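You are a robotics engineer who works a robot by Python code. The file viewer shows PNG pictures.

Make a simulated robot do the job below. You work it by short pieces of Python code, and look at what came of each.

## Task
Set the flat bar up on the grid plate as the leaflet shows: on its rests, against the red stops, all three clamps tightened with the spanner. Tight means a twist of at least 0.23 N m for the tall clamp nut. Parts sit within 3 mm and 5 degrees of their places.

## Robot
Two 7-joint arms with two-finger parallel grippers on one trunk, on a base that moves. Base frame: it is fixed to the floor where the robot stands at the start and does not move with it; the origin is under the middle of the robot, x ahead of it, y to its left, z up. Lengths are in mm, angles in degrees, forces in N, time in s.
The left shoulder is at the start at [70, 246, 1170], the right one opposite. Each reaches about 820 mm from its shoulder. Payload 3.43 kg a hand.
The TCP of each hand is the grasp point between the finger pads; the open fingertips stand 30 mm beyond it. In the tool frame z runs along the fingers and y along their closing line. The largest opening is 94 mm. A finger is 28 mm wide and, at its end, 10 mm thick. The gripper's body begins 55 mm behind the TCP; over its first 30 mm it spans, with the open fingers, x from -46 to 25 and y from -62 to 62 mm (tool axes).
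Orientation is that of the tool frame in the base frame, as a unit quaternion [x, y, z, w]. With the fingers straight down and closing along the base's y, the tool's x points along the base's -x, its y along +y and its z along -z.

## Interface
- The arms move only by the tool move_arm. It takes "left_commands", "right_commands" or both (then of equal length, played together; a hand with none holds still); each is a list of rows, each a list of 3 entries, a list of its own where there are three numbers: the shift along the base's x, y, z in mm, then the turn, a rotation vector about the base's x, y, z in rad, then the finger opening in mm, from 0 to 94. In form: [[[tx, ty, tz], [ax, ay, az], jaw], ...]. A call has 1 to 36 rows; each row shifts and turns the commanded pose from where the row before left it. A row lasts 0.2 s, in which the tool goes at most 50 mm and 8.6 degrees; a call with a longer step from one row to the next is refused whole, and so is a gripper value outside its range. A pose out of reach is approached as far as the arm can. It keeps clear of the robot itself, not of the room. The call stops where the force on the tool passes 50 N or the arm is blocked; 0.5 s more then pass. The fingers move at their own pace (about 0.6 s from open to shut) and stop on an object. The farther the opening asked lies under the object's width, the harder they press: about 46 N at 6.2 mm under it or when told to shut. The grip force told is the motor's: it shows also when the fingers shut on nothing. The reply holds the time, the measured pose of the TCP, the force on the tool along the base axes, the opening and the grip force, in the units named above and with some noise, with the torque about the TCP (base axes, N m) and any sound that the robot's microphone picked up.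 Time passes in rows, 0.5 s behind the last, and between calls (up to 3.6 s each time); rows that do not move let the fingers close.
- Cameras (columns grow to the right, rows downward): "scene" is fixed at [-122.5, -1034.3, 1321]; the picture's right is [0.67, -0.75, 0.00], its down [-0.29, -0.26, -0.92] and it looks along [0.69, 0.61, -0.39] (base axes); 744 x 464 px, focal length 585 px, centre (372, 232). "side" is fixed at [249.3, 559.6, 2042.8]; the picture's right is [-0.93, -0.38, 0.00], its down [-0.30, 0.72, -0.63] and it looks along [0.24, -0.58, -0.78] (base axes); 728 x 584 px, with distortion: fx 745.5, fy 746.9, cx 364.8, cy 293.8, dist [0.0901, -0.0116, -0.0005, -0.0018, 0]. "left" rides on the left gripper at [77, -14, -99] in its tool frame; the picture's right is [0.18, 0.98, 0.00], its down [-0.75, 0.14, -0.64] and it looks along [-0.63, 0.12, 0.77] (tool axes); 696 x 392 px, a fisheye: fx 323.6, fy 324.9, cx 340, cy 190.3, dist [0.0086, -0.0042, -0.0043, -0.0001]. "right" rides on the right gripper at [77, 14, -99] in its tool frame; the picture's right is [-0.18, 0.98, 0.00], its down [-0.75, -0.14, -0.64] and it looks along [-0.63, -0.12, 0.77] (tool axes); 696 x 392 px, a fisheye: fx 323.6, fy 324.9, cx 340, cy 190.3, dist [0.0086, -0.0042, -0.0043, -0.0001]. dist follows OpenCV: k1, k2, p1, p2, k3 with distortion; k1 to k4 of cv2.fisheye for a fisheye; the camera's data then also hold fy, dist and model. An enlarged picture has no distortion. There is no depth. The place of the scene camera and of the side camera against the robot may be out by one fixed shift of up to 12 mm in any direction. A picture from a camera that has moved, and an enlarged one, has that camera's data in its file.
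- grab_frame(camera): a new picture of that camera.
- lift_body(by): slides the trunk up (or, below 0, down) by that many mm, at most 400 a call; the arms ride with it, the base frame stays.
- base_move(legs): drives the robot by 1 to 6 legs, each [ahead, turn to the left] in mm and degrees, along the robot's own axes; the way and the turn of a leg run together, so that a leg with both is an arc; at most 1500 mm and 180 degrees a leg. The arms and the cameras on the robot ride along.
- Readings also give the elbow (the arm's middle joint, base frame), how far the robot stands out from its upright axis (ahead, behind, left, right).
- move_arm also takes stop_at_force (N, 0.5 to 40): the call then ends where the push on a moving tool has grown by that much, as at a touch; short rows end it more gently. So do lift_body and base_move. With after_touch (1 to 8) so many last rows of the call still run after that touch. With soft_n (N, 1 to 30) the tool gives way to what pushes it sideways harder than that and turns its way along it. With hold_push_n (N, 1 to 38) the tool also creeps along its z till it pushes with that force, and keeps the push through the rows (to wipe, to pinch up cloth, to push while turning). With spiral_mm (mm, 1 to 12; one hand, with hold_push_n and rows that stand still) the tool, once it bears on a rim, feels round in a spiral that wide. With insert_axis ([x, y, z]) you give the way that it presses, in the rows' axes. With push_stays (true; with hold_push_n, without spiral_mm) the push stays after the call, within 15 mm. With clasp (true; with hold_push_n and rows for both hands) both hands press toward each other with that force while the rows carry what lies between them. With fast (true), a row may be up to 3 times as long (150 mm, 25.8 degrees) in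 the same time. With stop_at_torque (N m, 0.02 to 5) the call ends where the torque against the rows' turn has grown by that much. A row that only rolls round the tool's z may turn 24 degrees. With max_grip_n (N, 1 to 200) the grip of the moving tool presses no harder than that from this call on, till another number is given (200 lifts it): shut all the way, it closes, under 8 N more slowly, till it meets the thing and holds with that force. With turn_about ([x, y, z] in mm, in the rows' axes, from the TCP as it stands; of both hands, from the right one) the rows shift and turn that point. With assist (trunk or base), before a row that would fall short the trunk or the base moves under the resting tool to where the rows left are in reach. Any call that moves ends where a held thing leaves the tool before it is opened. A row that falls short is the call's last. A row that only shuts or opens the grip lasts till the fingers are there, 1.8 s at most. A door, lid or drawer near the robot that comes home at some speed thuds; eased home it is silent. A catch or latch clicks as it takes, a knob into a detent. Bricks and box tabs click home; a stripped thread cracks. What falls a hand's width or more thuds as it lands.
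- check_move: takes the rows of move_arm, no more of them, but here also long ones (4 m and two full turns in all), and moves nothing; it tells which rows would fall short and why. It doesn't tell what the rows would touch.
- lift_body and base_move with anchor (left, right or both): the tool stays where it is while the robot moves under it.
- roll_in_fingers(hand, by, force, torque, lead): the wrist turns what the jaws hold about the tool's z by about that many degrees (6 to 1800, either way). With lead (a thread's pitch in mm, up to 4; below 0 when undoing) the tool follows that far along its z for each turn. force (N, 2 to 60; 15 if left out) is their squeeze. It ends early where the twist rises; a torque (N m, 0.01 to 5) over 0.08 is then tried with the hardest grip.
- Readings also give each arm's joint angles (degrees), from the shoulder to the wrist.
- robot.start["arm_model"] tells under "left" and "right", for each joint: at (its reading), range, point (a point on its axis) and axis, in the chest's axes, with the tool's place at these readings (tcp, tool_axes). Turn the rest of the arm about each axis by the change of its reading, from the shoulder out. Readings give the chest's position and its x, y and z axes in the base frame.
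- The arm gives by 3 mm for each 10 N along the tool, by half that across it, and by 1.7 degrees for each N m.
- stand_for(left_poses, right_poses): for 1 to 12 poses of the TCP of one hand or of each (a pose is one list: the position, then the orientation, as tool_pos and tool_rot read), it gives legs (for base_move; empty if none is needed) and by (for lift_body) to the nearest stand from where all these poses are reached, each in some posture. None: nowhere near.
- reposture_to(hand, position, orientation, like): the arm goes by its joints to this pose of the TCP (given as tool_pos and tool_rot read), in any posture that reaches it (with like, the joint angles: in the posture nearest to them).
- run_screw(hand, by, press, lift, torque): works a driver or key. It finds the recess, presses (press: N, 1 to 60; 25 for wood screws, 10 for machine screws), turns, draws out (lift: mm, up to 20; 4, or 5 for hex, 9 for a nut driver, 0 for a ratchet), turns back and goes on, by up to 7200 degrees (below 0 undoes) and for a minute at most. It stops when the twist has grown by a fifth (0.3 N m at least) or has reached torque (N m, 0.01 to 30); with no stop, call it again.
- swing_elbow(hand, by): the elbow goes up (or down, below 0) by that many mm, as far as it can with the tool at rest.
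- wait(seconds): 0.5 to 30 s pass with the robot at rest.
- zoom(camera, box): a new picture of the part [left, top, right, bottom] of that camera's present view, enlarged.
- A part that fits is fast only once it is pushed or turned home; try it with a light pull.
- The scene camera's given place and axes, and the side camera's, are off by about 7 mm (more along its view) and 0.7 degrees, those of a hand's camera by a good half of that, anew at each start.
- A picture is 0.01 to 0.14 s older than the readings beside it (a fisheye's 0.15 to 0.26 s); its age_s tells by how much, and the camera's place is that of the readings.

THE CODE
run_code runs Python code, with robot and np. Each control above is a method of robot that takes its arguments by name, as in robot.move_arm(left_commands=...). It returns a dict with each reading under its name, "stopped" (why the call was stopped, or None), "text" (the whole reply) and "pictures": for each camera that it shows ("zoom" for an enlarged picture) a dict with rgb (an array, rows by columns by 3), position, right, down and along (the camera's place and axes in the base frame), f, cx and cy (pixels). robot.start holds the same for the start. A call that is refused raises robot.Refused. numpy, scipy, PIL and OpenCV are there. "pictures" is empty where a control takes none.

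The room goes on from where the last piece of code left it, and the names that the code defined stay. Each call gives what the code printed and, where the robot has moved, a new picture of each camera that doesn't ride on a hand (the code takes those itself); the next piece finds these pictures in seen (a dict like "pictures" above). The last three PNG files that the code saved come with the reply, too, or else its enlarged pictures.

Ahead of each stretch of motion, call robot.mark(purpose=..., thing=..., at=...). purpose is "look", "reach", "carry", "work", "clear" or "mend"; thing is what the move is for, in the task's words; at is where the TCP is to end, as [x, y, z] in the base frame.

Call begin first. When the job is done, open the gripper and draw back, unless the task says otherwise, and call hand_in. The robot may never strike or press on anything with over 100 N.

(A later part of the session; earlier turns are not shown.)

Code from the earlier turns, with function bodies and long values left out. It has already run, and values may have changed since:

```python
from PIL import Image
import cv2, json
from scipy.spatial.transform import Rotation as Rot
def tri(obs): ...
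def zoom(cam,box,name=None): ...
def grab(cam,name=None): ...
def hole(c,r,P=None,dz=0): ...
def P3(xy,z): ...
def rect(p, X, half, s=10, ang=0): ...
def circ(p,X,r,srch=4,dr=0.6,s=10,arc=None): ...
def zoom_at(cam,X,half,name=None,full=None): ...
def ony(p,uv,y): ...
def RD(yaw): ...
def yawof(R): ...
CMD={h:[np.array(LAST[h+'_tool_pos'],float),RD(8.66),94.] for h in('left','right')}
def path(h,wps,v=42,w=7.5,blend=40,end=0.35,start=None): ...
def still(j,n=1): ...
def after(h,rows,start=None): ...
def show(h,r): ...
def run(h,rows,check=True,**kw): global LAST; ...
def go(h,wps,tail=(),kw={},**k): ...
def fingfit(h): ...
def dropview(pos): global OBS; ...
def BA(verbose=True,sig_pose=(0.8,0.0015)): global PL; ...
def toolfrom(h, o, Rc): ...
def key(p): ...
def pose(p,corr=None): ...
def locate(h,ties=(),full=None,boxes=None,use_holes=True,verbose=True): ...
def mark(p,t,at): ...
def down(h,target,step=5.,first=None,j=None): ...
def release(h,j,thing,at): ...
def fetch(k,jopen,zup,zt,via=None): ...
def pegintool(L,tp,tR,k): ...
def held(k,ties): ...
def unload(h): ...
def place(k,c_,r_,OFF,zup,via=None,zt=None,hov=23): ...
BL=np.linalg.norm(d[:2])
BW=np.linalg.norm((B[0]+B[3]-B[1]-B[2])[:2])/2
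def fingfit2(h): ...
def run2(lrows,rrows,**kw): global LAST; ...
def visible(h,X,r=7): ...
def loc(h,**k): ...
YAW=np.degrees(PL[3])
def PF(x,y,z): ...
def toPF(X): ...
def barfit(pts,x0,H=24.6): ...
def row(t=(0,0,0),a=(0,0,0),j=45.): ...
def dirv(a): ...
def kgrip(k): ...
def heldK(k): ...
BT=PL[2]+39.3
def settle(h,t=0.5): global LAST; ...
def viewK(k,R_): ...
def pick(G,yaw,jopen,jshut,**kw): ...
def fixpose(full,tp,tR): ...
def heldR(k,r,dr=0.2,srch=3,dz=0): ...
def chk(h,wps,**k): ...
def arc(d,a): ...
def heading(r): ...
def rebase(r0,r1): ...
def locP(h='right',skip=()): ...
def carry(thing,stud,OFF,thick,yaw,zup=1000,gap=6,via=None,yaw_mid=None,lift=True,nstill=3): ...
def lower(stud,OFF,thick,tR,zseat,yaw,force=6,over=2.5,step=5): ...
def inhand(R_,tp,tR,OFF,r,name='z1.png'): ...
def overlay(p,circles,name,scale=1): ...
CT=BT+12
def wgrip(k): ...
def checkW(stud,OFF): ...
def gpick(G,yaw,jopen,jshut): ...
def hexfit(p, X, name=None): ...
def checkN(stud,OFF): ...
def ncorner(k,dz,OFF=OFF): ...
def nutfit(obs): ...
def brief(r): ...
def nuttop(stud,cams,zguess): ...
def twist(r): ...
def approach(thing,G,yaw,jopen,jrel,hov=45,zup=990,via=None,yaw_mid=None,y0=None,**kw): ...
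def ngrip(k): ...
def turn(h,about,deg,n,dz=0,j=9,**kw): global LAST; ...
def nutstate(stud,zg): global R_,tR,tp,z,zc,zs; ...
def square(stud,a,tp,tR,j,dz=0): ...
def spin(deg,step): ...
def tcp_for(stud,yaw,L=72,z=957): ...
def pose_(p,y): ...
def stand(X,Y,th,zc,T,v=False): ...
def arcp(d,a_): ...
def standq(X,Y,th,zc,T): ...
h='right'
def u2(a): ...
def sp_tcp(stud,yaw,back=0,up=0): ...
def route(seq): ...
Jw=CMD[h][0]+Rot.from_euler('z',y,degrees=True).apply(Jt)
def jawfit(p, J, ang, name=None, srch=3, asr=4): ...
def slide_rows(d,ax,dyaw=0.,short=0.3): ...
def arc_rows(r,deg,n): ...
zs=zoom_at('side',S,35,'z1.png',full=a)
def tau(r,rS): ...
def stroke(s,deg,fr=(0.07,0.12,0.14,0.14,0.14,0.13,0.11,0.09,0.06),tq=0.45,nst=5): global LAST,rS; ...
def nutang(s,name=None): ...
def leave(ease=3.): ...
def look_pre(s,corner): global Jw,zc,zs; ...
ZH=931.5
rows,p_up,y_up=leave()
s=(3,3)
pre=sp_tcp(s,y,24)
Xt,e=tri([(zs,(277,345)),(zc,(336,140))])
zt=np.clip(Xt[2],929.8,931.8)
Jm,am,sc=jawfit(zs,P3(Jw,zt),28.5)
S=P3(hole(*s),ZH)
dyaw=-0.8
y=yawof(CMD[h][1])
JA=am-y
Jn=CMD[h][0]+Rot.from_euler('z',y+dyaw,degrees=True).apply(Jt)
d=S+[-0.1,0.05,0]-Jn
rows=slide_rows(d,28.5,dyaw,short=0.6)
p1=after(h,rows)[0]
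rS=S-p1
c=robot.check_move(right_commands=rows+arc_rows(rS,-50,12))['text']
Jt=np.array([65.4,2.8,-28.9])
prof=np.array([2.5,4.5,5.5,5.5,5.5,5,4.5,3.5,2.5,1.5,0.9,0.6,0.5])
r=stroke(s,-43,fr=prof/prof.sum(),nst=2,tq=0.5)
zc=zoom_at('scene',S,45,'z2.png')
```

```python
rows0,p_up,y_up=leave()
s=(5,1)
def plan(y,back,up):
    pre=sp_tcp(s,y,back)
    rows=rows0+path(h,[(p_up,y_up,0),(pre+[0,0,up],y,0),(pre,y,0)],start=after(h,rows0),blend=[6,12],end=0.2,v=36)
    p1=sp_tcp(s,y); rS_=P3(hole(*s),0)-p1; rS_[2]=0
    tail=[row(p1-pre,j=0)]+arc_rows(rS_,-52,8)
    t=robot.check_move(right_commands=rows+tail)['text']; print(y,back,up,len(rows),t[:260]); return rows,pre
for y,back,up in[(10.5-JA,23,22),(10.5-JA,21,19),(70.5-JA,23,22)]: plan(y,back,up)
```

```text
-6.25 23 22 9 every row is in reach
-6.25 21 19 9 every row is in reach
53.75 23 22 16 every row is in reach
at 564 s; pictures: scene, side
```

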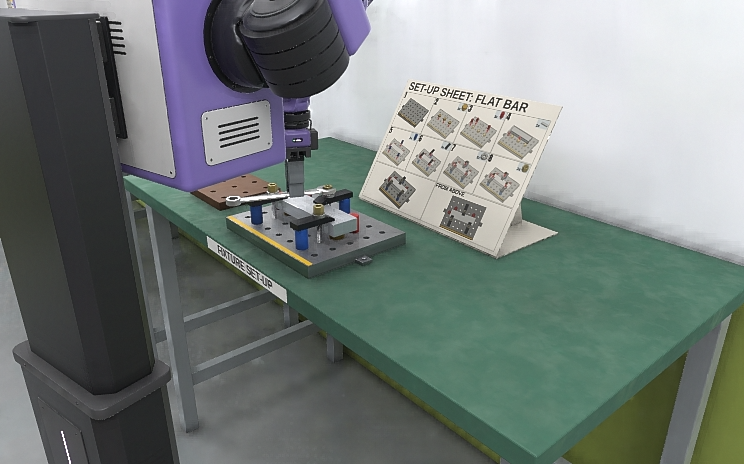

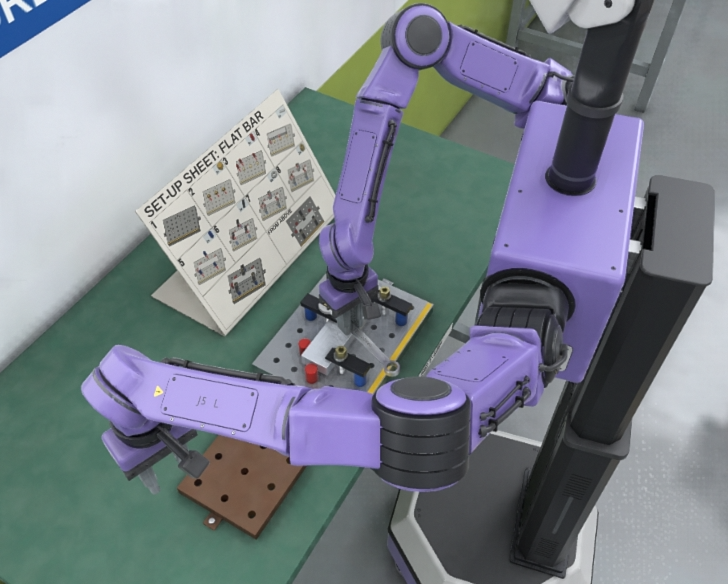

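```python
y=10.5-JA; pre=sp_tcp(s,y,24.5)
rows=rows0+path(h,[(p_up,y_up,0),(pre+[0,0,24],y,0),(pre,y,0)],start=after(h,rows0),blend=[6,8],end=0.2,v=28)+still(0,3)
mark('carry','spanner',pre)
r=run(h,rows,stop_at_force=None) if False else run(h,rows); print(r.get('right_mean force'))
Jm,am,d=look_pre(s,10.5)
an=nutang((3,3)); an=nutang((1,1))
```

```text
t=567.0 right pos [ 471.  -298.6  959.7] err [ 3.22 -1.71 -0.7 ] rot err [-0.34  0.02  0.29] yaw -6.0 F [-0.6, 0.3, -1.6] T [-0.04, -0.06, 0.03] gap 18.6 grip 38.2 | stopped: None
   q [131.1, -2.1, 48.5, 137.1, -72.2, -39.3, 140.2] chest z 1251.2 ["right joints allow a turn about the tool's z of: [40.0, -320.0]", 'stops so far: 1, the hardest at 70 N']
[0.51, -0.2, -1.72]
J [ 535.6  -302.63  931.5 ] -expected [ 2.5 -1.4  0. ] ang 9.5 to nut: along 22.207778752297273 left 1.8995319822472911 dz 0.0
nut (3, 3) [-0.15  0.05  0.  ] corner -10.5
nut (1, 1) [-0.1  0.1  0. ] corner 22.0
at 567 s; pictures: scene, side, z1.png, z2.png, z3.png
```

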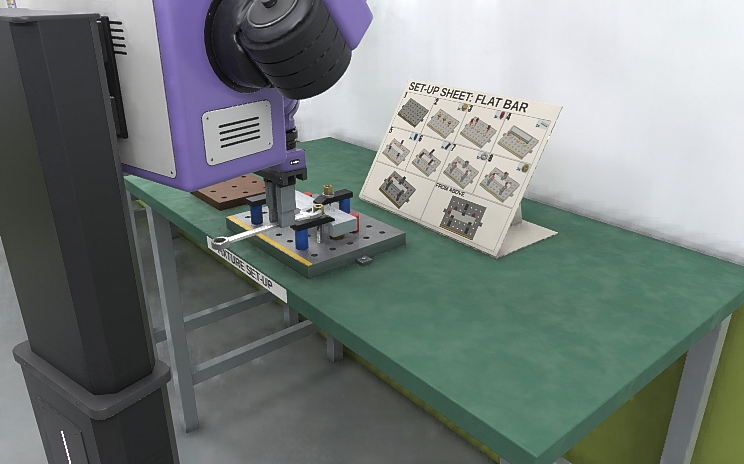

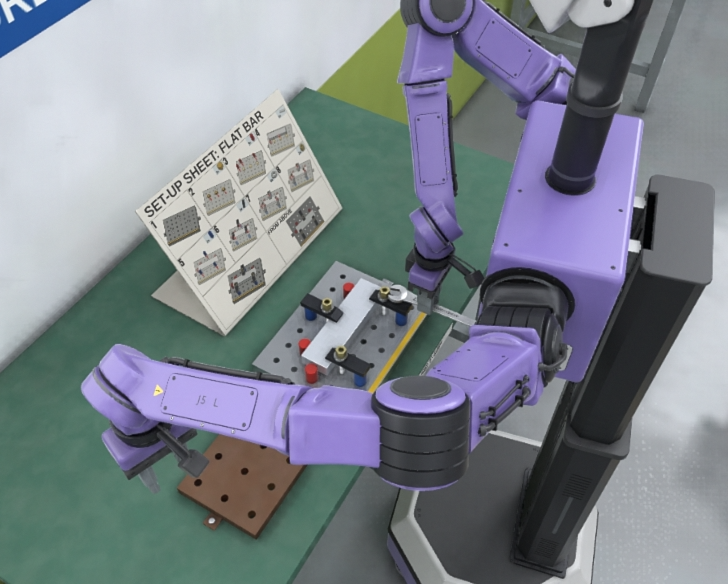

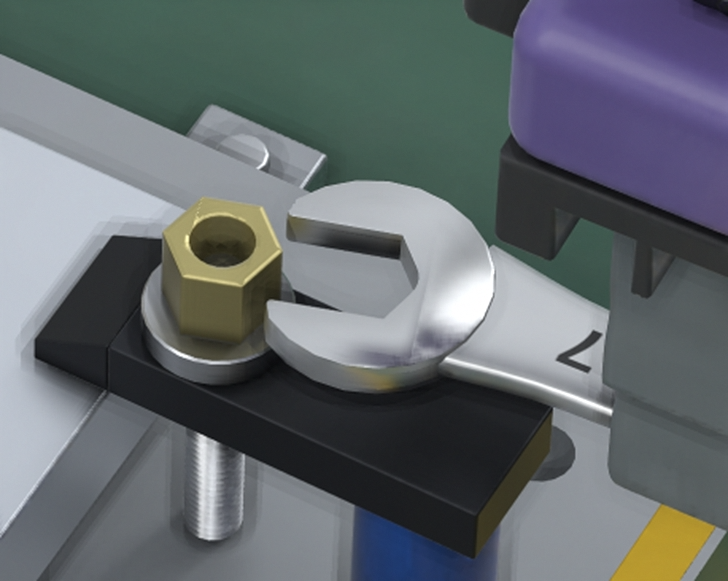

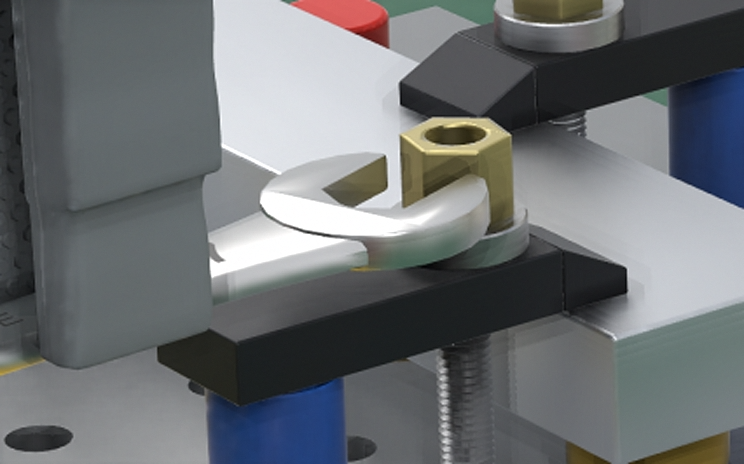

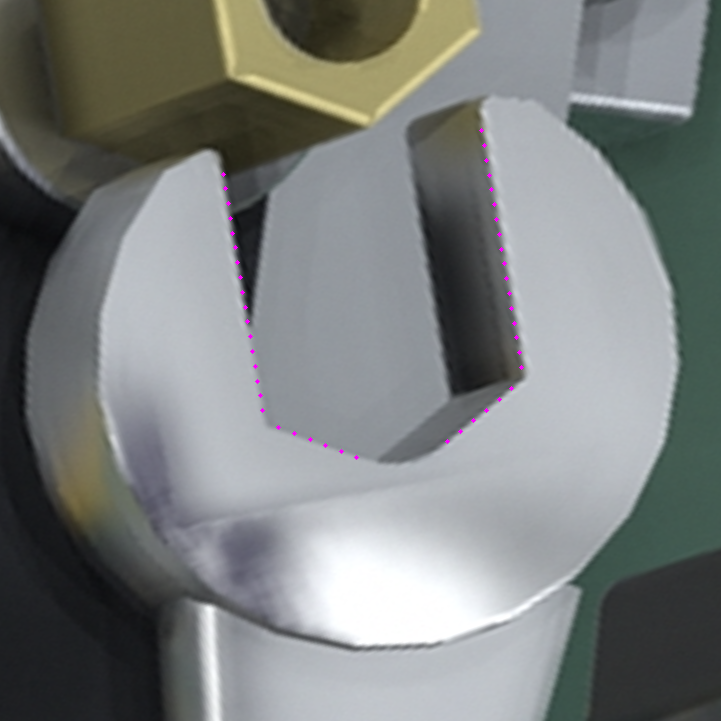

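```python
Xt,e=tri([(zs,(269,301)),(zc,(386,156))]); print(Xt,e)
zt=np.clip(Xt[2],929.8,932.5)
Jm,am,sc=jawfit(zs,P3(Jm,zt),10.5); S=P3(hole(*s),ZH); d=S+[-0.1,0.05,0]-Jm; print('along',d@u2(10.5),'left',d@u2(100.5),'dz',d[2],am)
dyaw=10.5-am-0.3
y=yawof(CMD[h][1]); Jc=Rot.from_euler('z',-y,degrees=True).apply(Jm-CMD[h][0]); JA=am-y; print(Jc,JA)
Jn=CMD[h][0]+Rot.from_euler('z',y+dyaw,degrees=True).apply(Jc); d=S+[-0.1,0.05,0]-Jn
rows=slide_rows(d,10.5,dyaw,short=0.7); p1=after(h,rows)[0]; rS=Rot.from_euler('z',y+dyaw,degrees=True).apply(Jt); rS[2]=0
c=robot.check_move(right_commands=rows+arc_rows(rS,-52,12))['text']; print(c[:300])
if 'every row is in reach' in c and abs(Xt[2]-zt)<0.5:
    mark('work','clamp nut with the spanner',p1)
    r=run(h,rows+still(0,2),stop_at_force=8); print(tau(r,rS))
    an=nutang(s,'z1.png'); zc=zoom_at('scene',S,40,'z2.png')
```

```text
[ 546.63 -290.35  933.04] [0.2, 0.2]
along 22.258641313416387 left 1.0764809510976785 dz -1.0 9.5
[ 67.75   2.45 -27.9 ] 15.749999999999996
every row is in reach
at 567 s; pictures: scene, side
```

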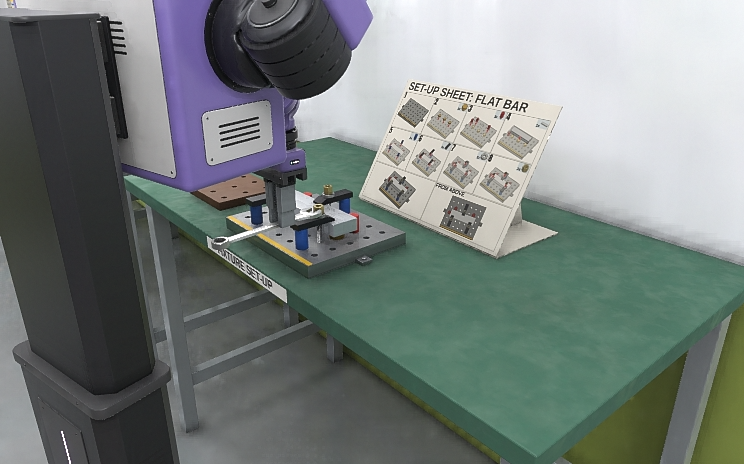

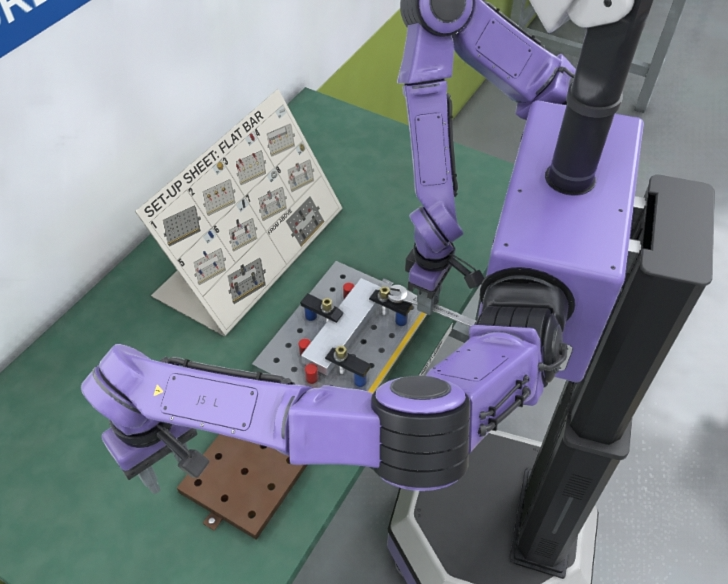

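```python
zt=Xt[2]
Jm,am,sc=jawfit(zs,P3(Jm,zt),10.5); d=S+[-0.1,0.05,0]-Jm; print('along',d@u2(10.5),'left',d@u2(100.5),'dz',d[2],am)
IH=zoom('right',[300,150,400,270],'z3.png')
dyaw=10.5-am-0.3
y=yawof(CMD[h][1]); Jc=Rot.from_euler('z',-y,degrees=True).apply(Jm-CMD[h][0]); JA=am-y; print(Jc,JA)
Jn=CMD[h][0]+Rot.from_euler('z',y+dyaw,degrees=True).apply(Jc); d=S+[-0.1,0.05,0.2]-Jn
rows=slide_rows(d,10.5,dyaw,short=0.7); p1=after(h,rows)[0]; rS=Rot.from_euler('z',y+dyaw,degrees=True).apply(Jt); rS[2]=0
mark('work','clamp nut with the spanner',p1)
r=run(h,rows+still(0,2),stop_at_force=8); print(tau(r,rS))
an=nutang(s,'z1.png'); zc=zoom_at('scene',S,40,'z2.png')
```

```text
along 22.38239808473237 left 0.6467318829736811 dz -1.5397558171615628 9.5
[ 67.51   2.83 -27.36] 15.749999999999996
t=569.0 right pos [ 491.  -293.9  957.1] err [ 2.07 -0.77 -1.96] rot err [-0.46  0.02  0.16] yaw -5.4 F [-0.7, 0.5, -1.3] T [0.0, 0.02, 0.05] gap 18.6 grip 38.3 | stopped: None
   q [129.8, -0.5, 47.0, 134.1, -69.8, -40.4, 134.3] chest z 1251.2 ["right joints allow a turn about the tool's z of: [50.0, -320.0]", 'stops so far: 1, the hardest at 70 N']
(np.float64(0.02904993461894254), array([-0.36,  0.34, -1.76]), 0.05)
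nut (5, 1) [-0.1  0.   0. ] corner 10.0
at 569 s; pictures: scene, side, z3.png, z1.png, z2.png
```

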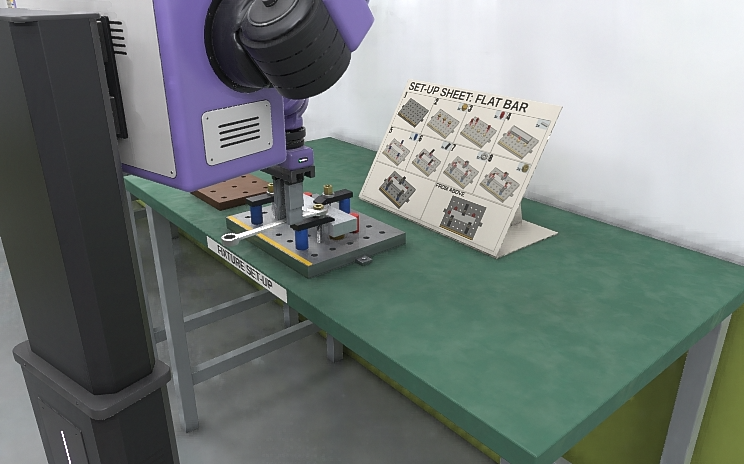

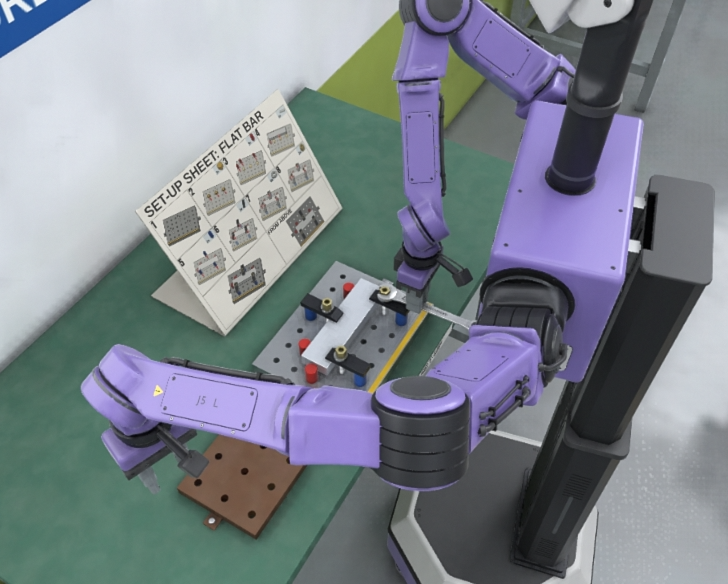

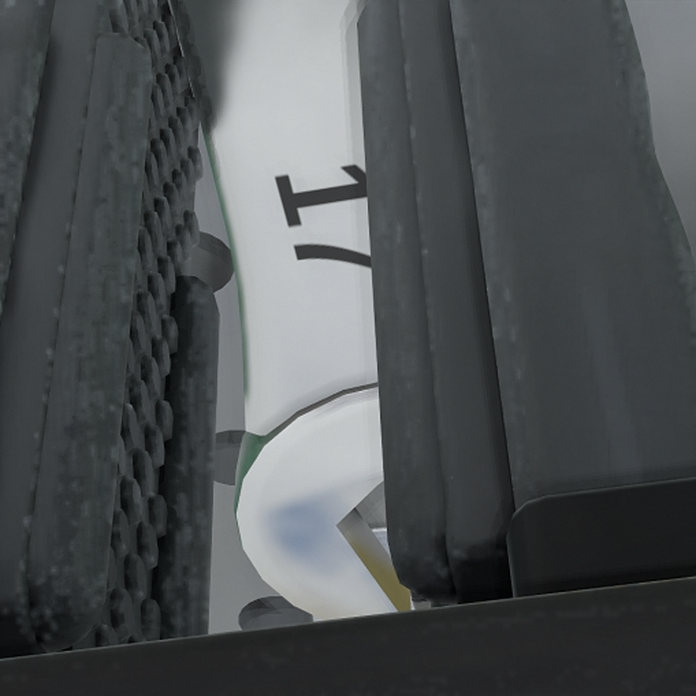

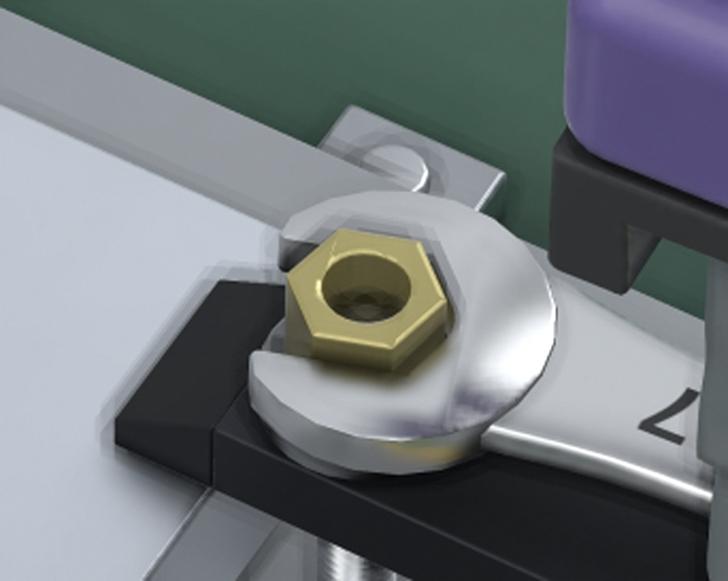

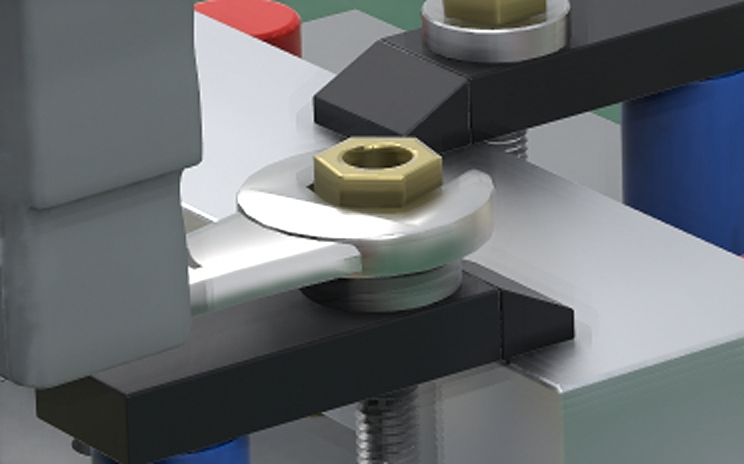

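```python
prof=np.array([2.5,4.5,5.5,5.5,5.5,5.5,5,4,3,2,1.2,0.8,0.6,0.5])
r=stroke(s,-47,fr=prof/prof.sum(),nst=2,tq=0.5)
print(r['text'].split('stops so far')[1])
an=nutang(s,'z1.png'); zc=zoom_at('scene',S,45,'z2.png')
```

```text
t=573.2 right pos [ 513.7 -246.7  958.3] err [ 1.32 -0.56 -0.76] rot err [-0.26  0.51  1.21] yaw -51.3 F [-1.1, 2.3, 1.2] T [0.14, 0.04, 0.39] gap 18.6 grip 38.5 | stopped: None
   q [134.5, -11.6, 46.5, 123.6, -50.1, -33.8, 163.0] chest z 1251.2 ["right joints allow a turn about the tool's z of: [10.0, -360.0]", 'stops so far: 1, the hardest at 70 N']
twist about the stud (np.float64(0.4012150479830024), array([-2.  ,  2.12, -1.89]), 0.39)
: 1, the hardest at 70 N
nut (5, 1) [ 1.05 -0.95  0.  ] corner 27.5
at 573 s; pictures: scene, side, z1.png, z2.png
```

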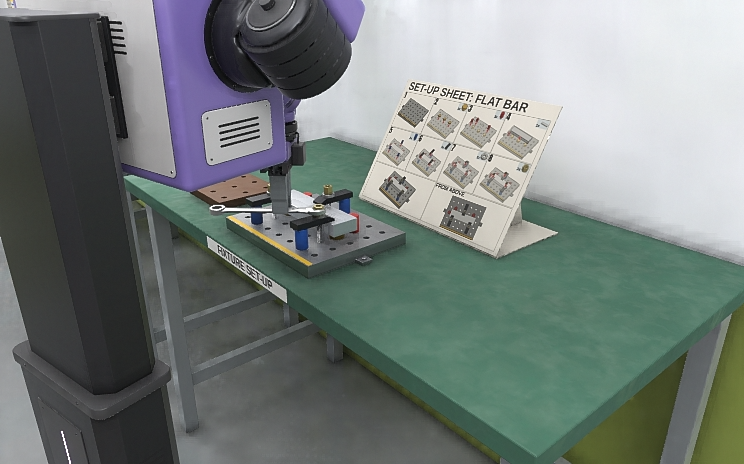

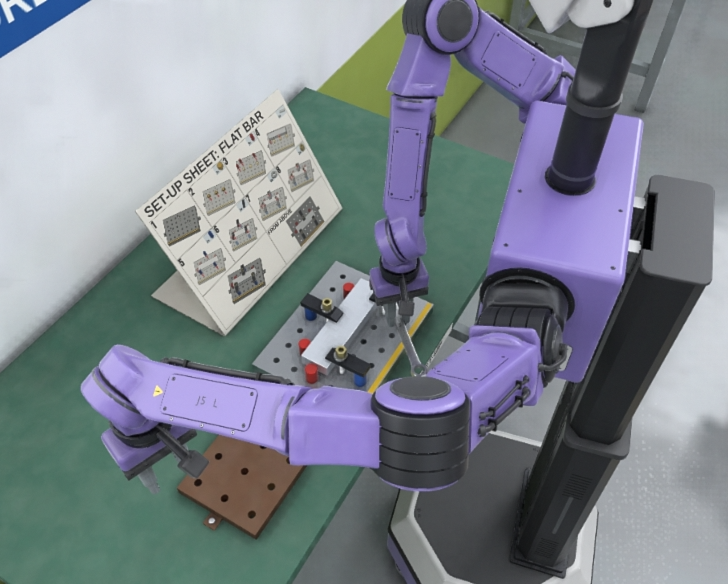

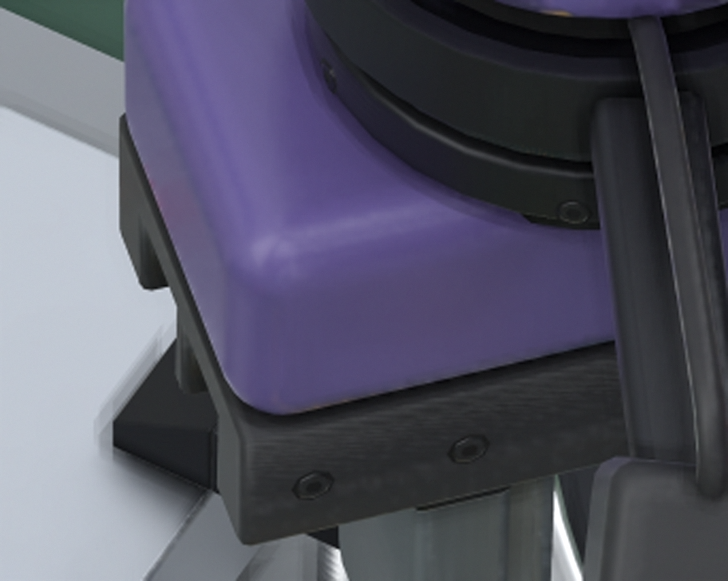

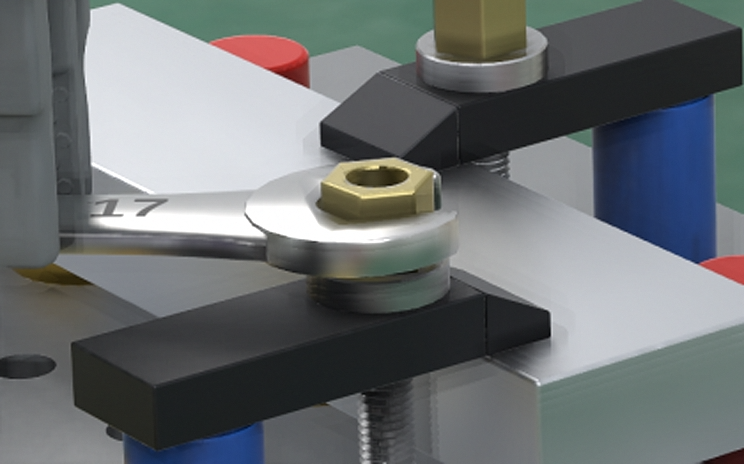

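```python
rows0,p_up,y_up=leave()
PB=np.array([890.,-699.4,872.8]); YB=-5.2
rows=rows0+path(h,[(p_up+[0,0,4],y_up,0),(np.array([735,-680,985.]),-18,0),(PB+[0,0,50],YB,0),(PB+[0,0,9],YB,0)],start=after(h,rows0),blend=[6,90,35],end=0.2,w=8)+still(0,2)
mark('carry','spanner',PB)
r=run(h,rows); print(r.get('right_mean force'))
for s_ in[(1,1),(3,3),(5,1)]: nutang(s_)
zs=zoom('side',[245,250,445,410],'z1.png'); zc=zoom('scene',[215,165,415,290],'z2.png'); zz=zoom('scene',[550,215,650,295],'z3.png')
```

```text
t=578.1 right pos [ 894.7 -702.4  881.5] err [ 4.7 -3.  -0.3] rot err [-0.69  0.03  0.39] yaw -4.8 F [-0.7, -0.9, -1.9] T [0.04, -0.02, 0.02] gap 18.6 grip 38.5 | stopped: None
   q [85.1, 31.9, 37.8, 28.8, -20.3, -73.9, 17.3] chest z 1250.5 ["right joints allow a turn about the tool's z of: [160.0, -190.0]", 'stops so far: 1, the hardest at 70 N']
[0.77, -0.49, -1.47]
nut (1, 1) [-0.1  0.1  0. ] corner 22.5
nut (3, 3) [-0.15  0.05  0.  ] corner -11.0
nut (5, 1) [-0.1  0.1  0. ] corner 28.0
at 578 s; pictures: scene, side, z1.png, z2.png, z3.png
```

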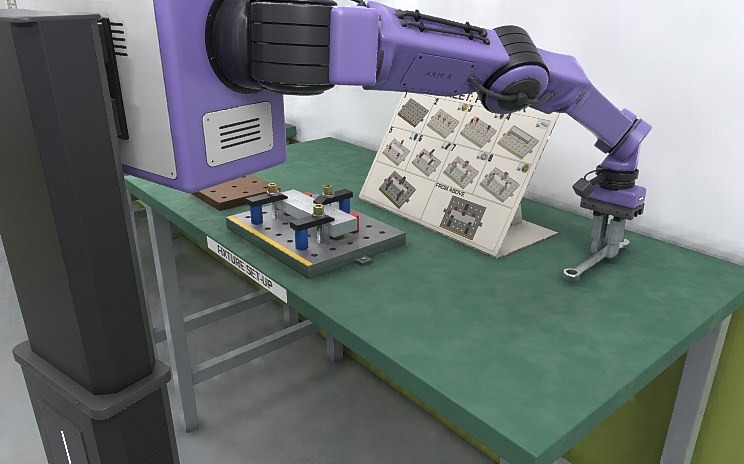

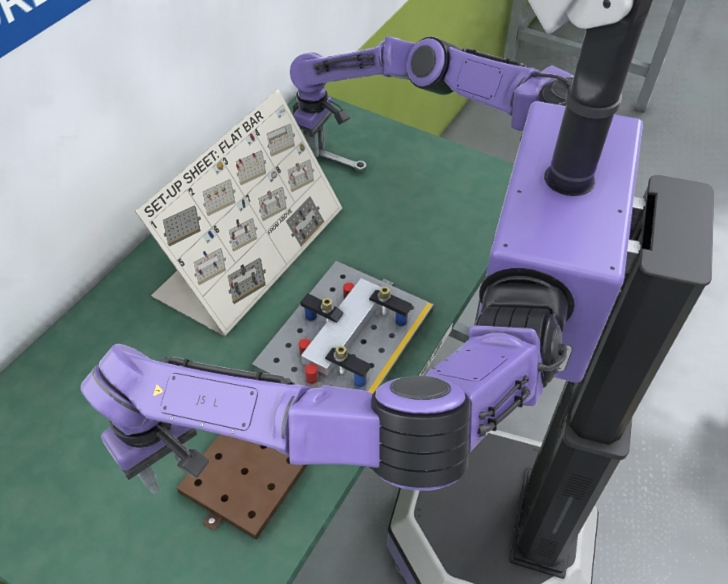

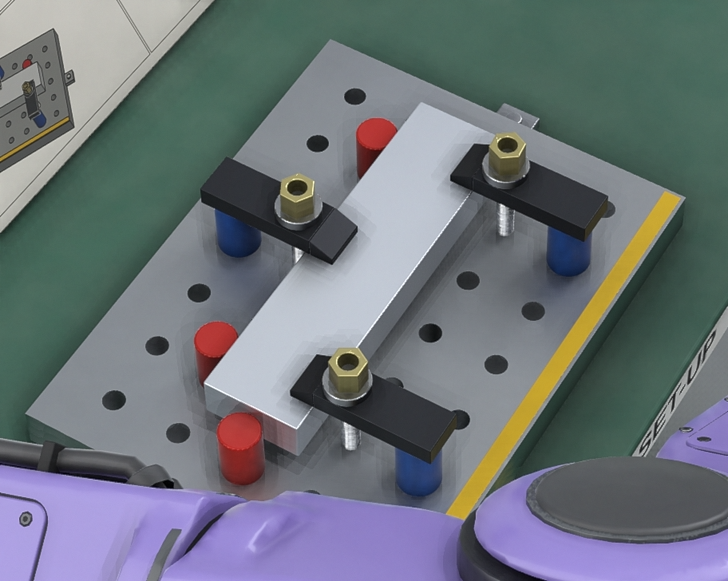

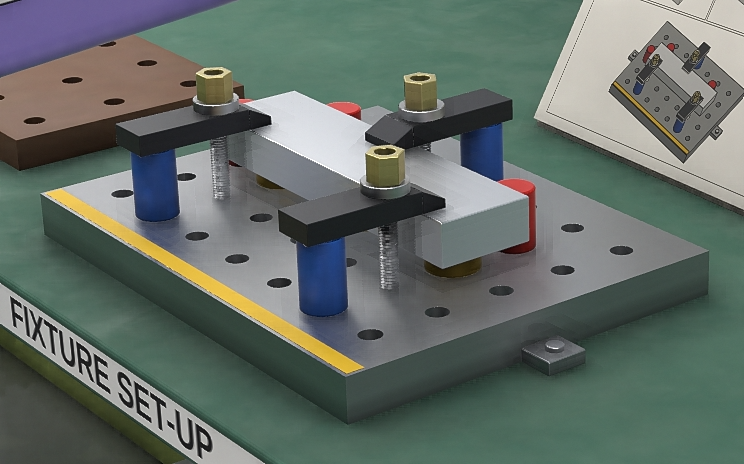

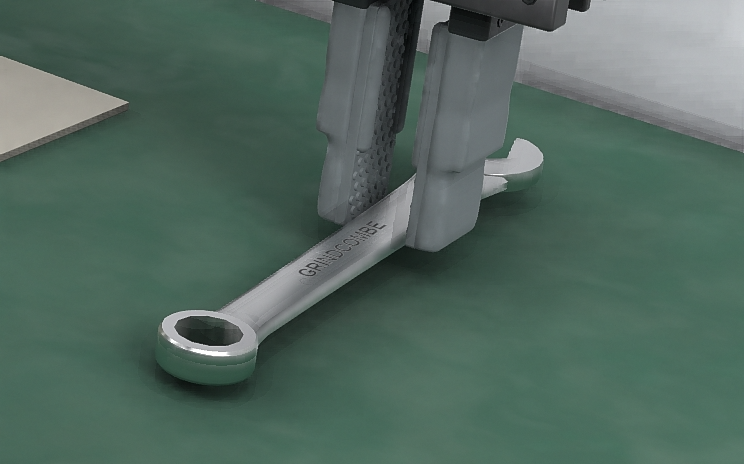

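```python
x=barfit([(zs,(421,102),(1,-1,1)),(zs,(205,384),(1,1,1)),(zs,(296,429),(-1,1,1)),(zc,(442,221),(-1,-1,1)),(zc,(528,196),(1,-1,1)),(zc,(295,91),(1,1,1))],np.r_[81.6,-119.2,toPF(np.array([600,-220,BT]))[2]-12.3,0,0,0])
print(BW,BL,BT,CT)
for k in[(0,2),(1,3),(5,3),(1,1),(5,1),(3,3)]: print(k,toPF(P3(hole(*k),900)))
print('bar back edge',x[0]+BW/2,'left end',x[1]+BL/2)
ims=[]
for k in[(1,1),(5,1),(3,3)]:
    S=P3(hole(*k),CT); z=zoom_at('side',S,62); im=rect(z,S,62,4,YAW).copy(); c=(im.shape[0]-1)//2
    for o in(-12.5,12.5): cv2.line(im,(int(c+o*4),0),(int(c+o*4),im.shape[0]),(255,0,255),1)
    ims.append(im[:,110:-110])
Image.fromarray(np.hstack(ims)).save('z1.png')
zz=zoom_at('side',[775,-690,850],30); zz2=zoom_at('scene',[775,-690,850],30)
for z_ in(852,854,856,858): print(z_,circ(zz,np.array([776,-691,z_]),9.55,6,dr=0.2)[0],circ(zz2,np.array([776,-691,z_]),9.55,6,dr=0.2)[0])
```

```text
centre [  80.82 -119.21   27.35] rot [-0.17  1.16  0.07] res [-1.  -0.4 -1.2 -0.8  1.2 -0.3 -1.6  0.1  0.5  0.2 -0.4  0.8]
55.69718702802906 215.03206137415532 902.2658202167737 914.2658202167737
(0, 2) [80.   -0.   37.03]
(1, 3) [120.   -40.    37.03]
(5, 3) [ 120.   -200.     37.03]
(1, 1) [ 40.   -40.    37.03]
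(5, 1) [  40.   -200.     37.03]
(3, 3) [ 120.   -120.     37.03]
bar back edge 108.6661497624205 left end -11.695013654123215
852 [ 773.6 -696.8  852. ] [ 776.65 -693.35  852.  ]
854 [ 772.75 -694.7   854.  ] [ 772.75 -694.85  854.  ]
856 [ 771.85 -692.6   856.  ] [ 769.75 -696.25  856.  ]
858 [ 770.95 -690.5   858.  ] [ 769.75 -695.8   858.  ]
at 578 s; pictures: z1.png
```

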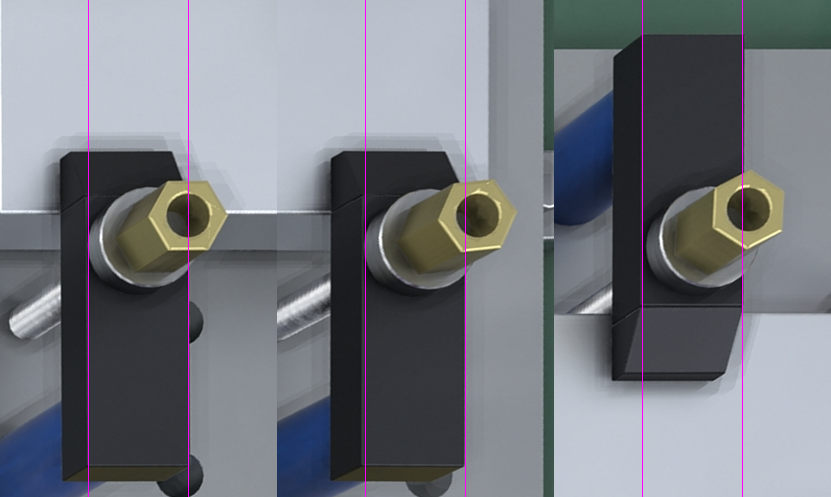

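```python
mark('carry','spanner',CMD[h][0]+[0,0,-8])
rows=[row((0,0.6,dz),j=0) for dz in(-2.8,-2.2,-1.7,-1.2)]+still(0,2)
r=run(h,rows,stop_at_force=8); print(r.get('right_mean force'))
zz=zoom('scene',[550,215,650,295],'z3.png')
```

```text
t=579.4 right pos [ 892.5 -700.8  874.1] err [ 2.5 -3.8  0.2] rot err [-0.68  0.15  0.39] yaw -4.8 F [0.4, 0.3, -0.5] T [0.0, 0.07, 0.03] gap 18.7 grip 38.0 | stopped: None
   q [83.4, 31.0, 38.1, 27.1, -19.8, -73.9, 16.9] chest z 1250.5 ["right joints allow a turn about the tool's z of: [160.0, -190.0]", 'stops so far: 1, the hardest at 70 N']
[0.02, 0.2, 0.0]
at 579 s; pictures: scene, side, z3.png
```

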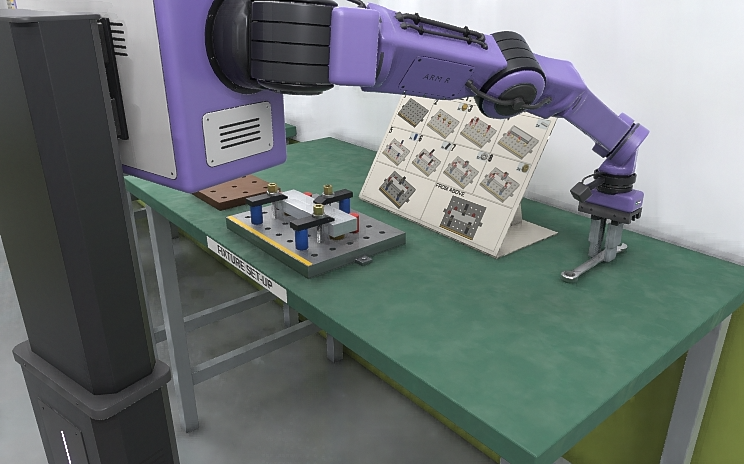

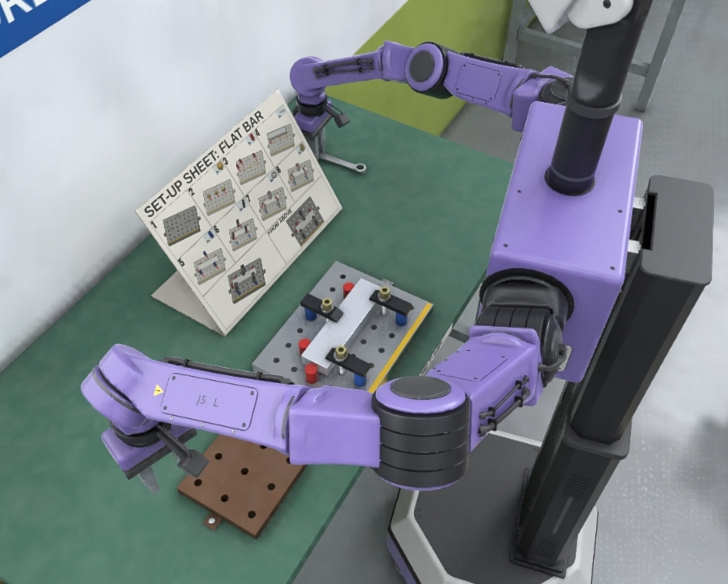

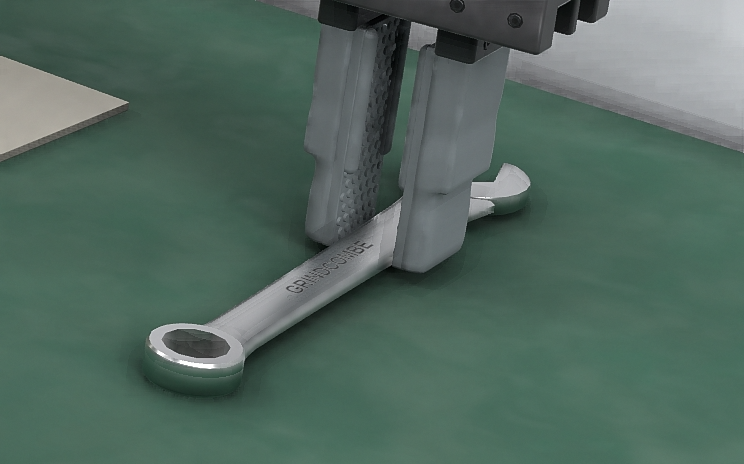

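```python
endp=np.array([720,-680,1040.])
mark('clear','spanner',endp)
rows=still(40,2); rows+=path(h,[(CMD[h][0]+[-6,0,55],YB,45),(endp,YB,50)],start=after(h,rows),blend=35)+still(50,1)
r=run(h,rows); print(r['text'].split('stops so far')[1])
for s_ in[(1,1),(3,3),(5,1)]: nutang(s_)
zz2=zoom_at('scene',[775,-690,850],30); print('ring',circ(zz2,np.array([774,-692,849.7]),9.55,7,dr=0.2)[0])
zs=zoom('side',[245,250,445,410],'z1.png'); zc=zoom('scene',[215,165,415,290],'z2.png'); zz=zoom('scene',[545,225,645,295],'z3.png')
```

```text
t=582.4 right pos [ 723.7 -681.1 1037.9] err [ 3.7 -1.1 -2.1] rot err [-0.45  0.14  0.39] yaw -4.8 F [0.2, -0.6, 0.2] T [0.0, -0.01, -0.03] gap 49.4 grip 0.0 | stopped: None
   q [156.7, 65.3, 5.7, 105.3, -49.8, -78.7, 50.7] chest z 1251.6 ["right joints allow a turn about the tool's z of: [200.0, -230.0]", 'stops so far: 1, the hardest at 70 N']
: 1, the hardest at 70 N
nut (1, 1) [-0.1  0.1  0. ] corner 22.5
nut (3, 3) [-0.15  0.05  0.  ] corner -10.5
nut (5, 1) [-0.1  0.1  0. ] corner 28.0
ring [ 771.05 -692.25  849.7 ]
at 582 s; pictures: scene, side, z1.png, z2.png, z3.png
```

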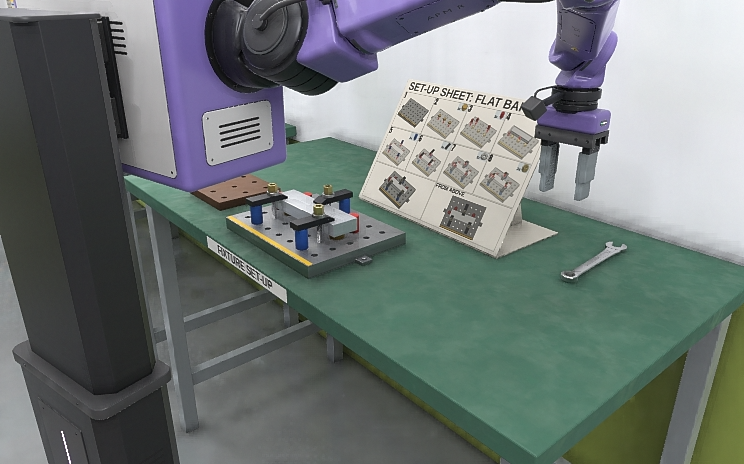

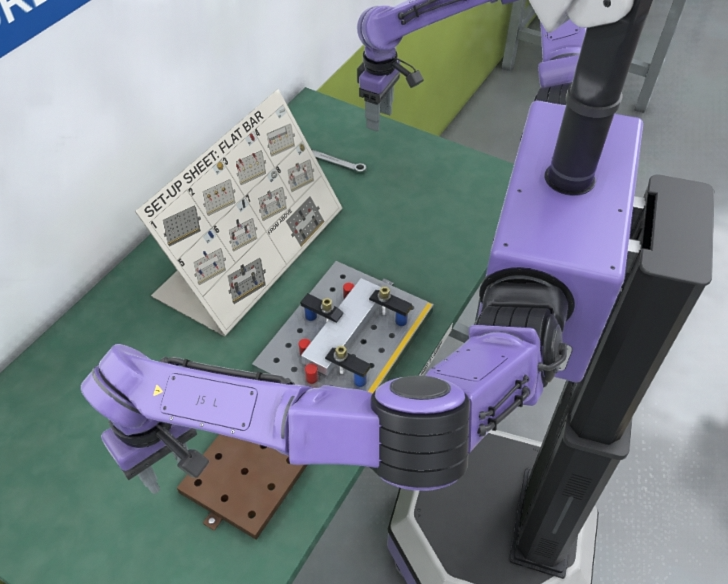

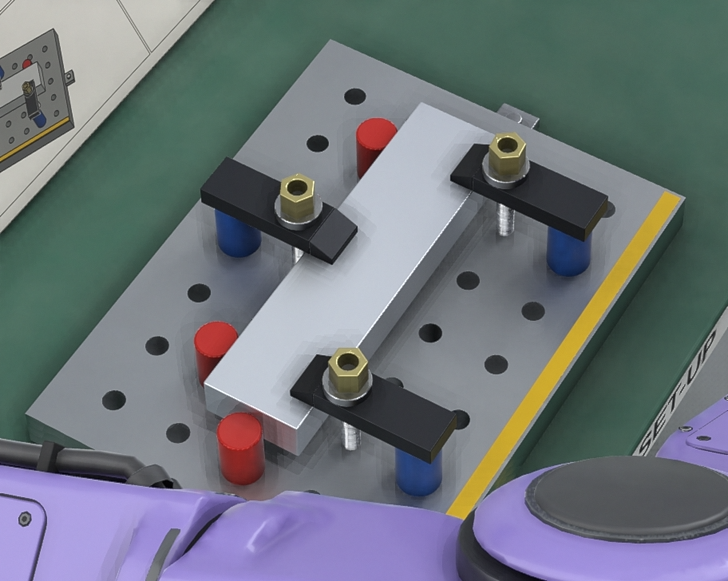

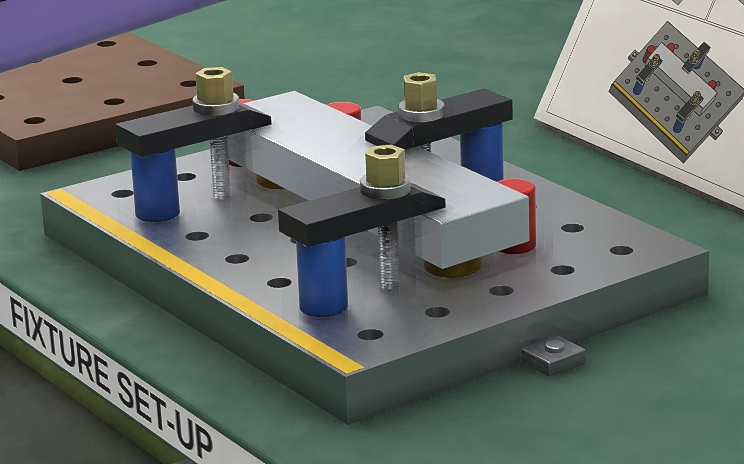

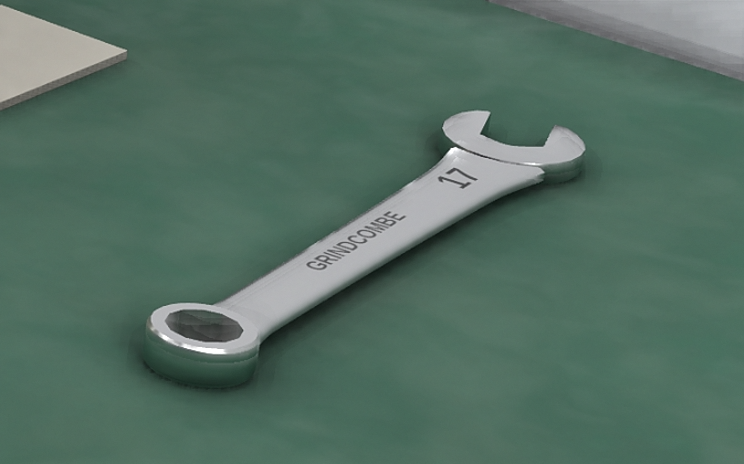

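Request:
hand_in()

```text
Handed in.
```

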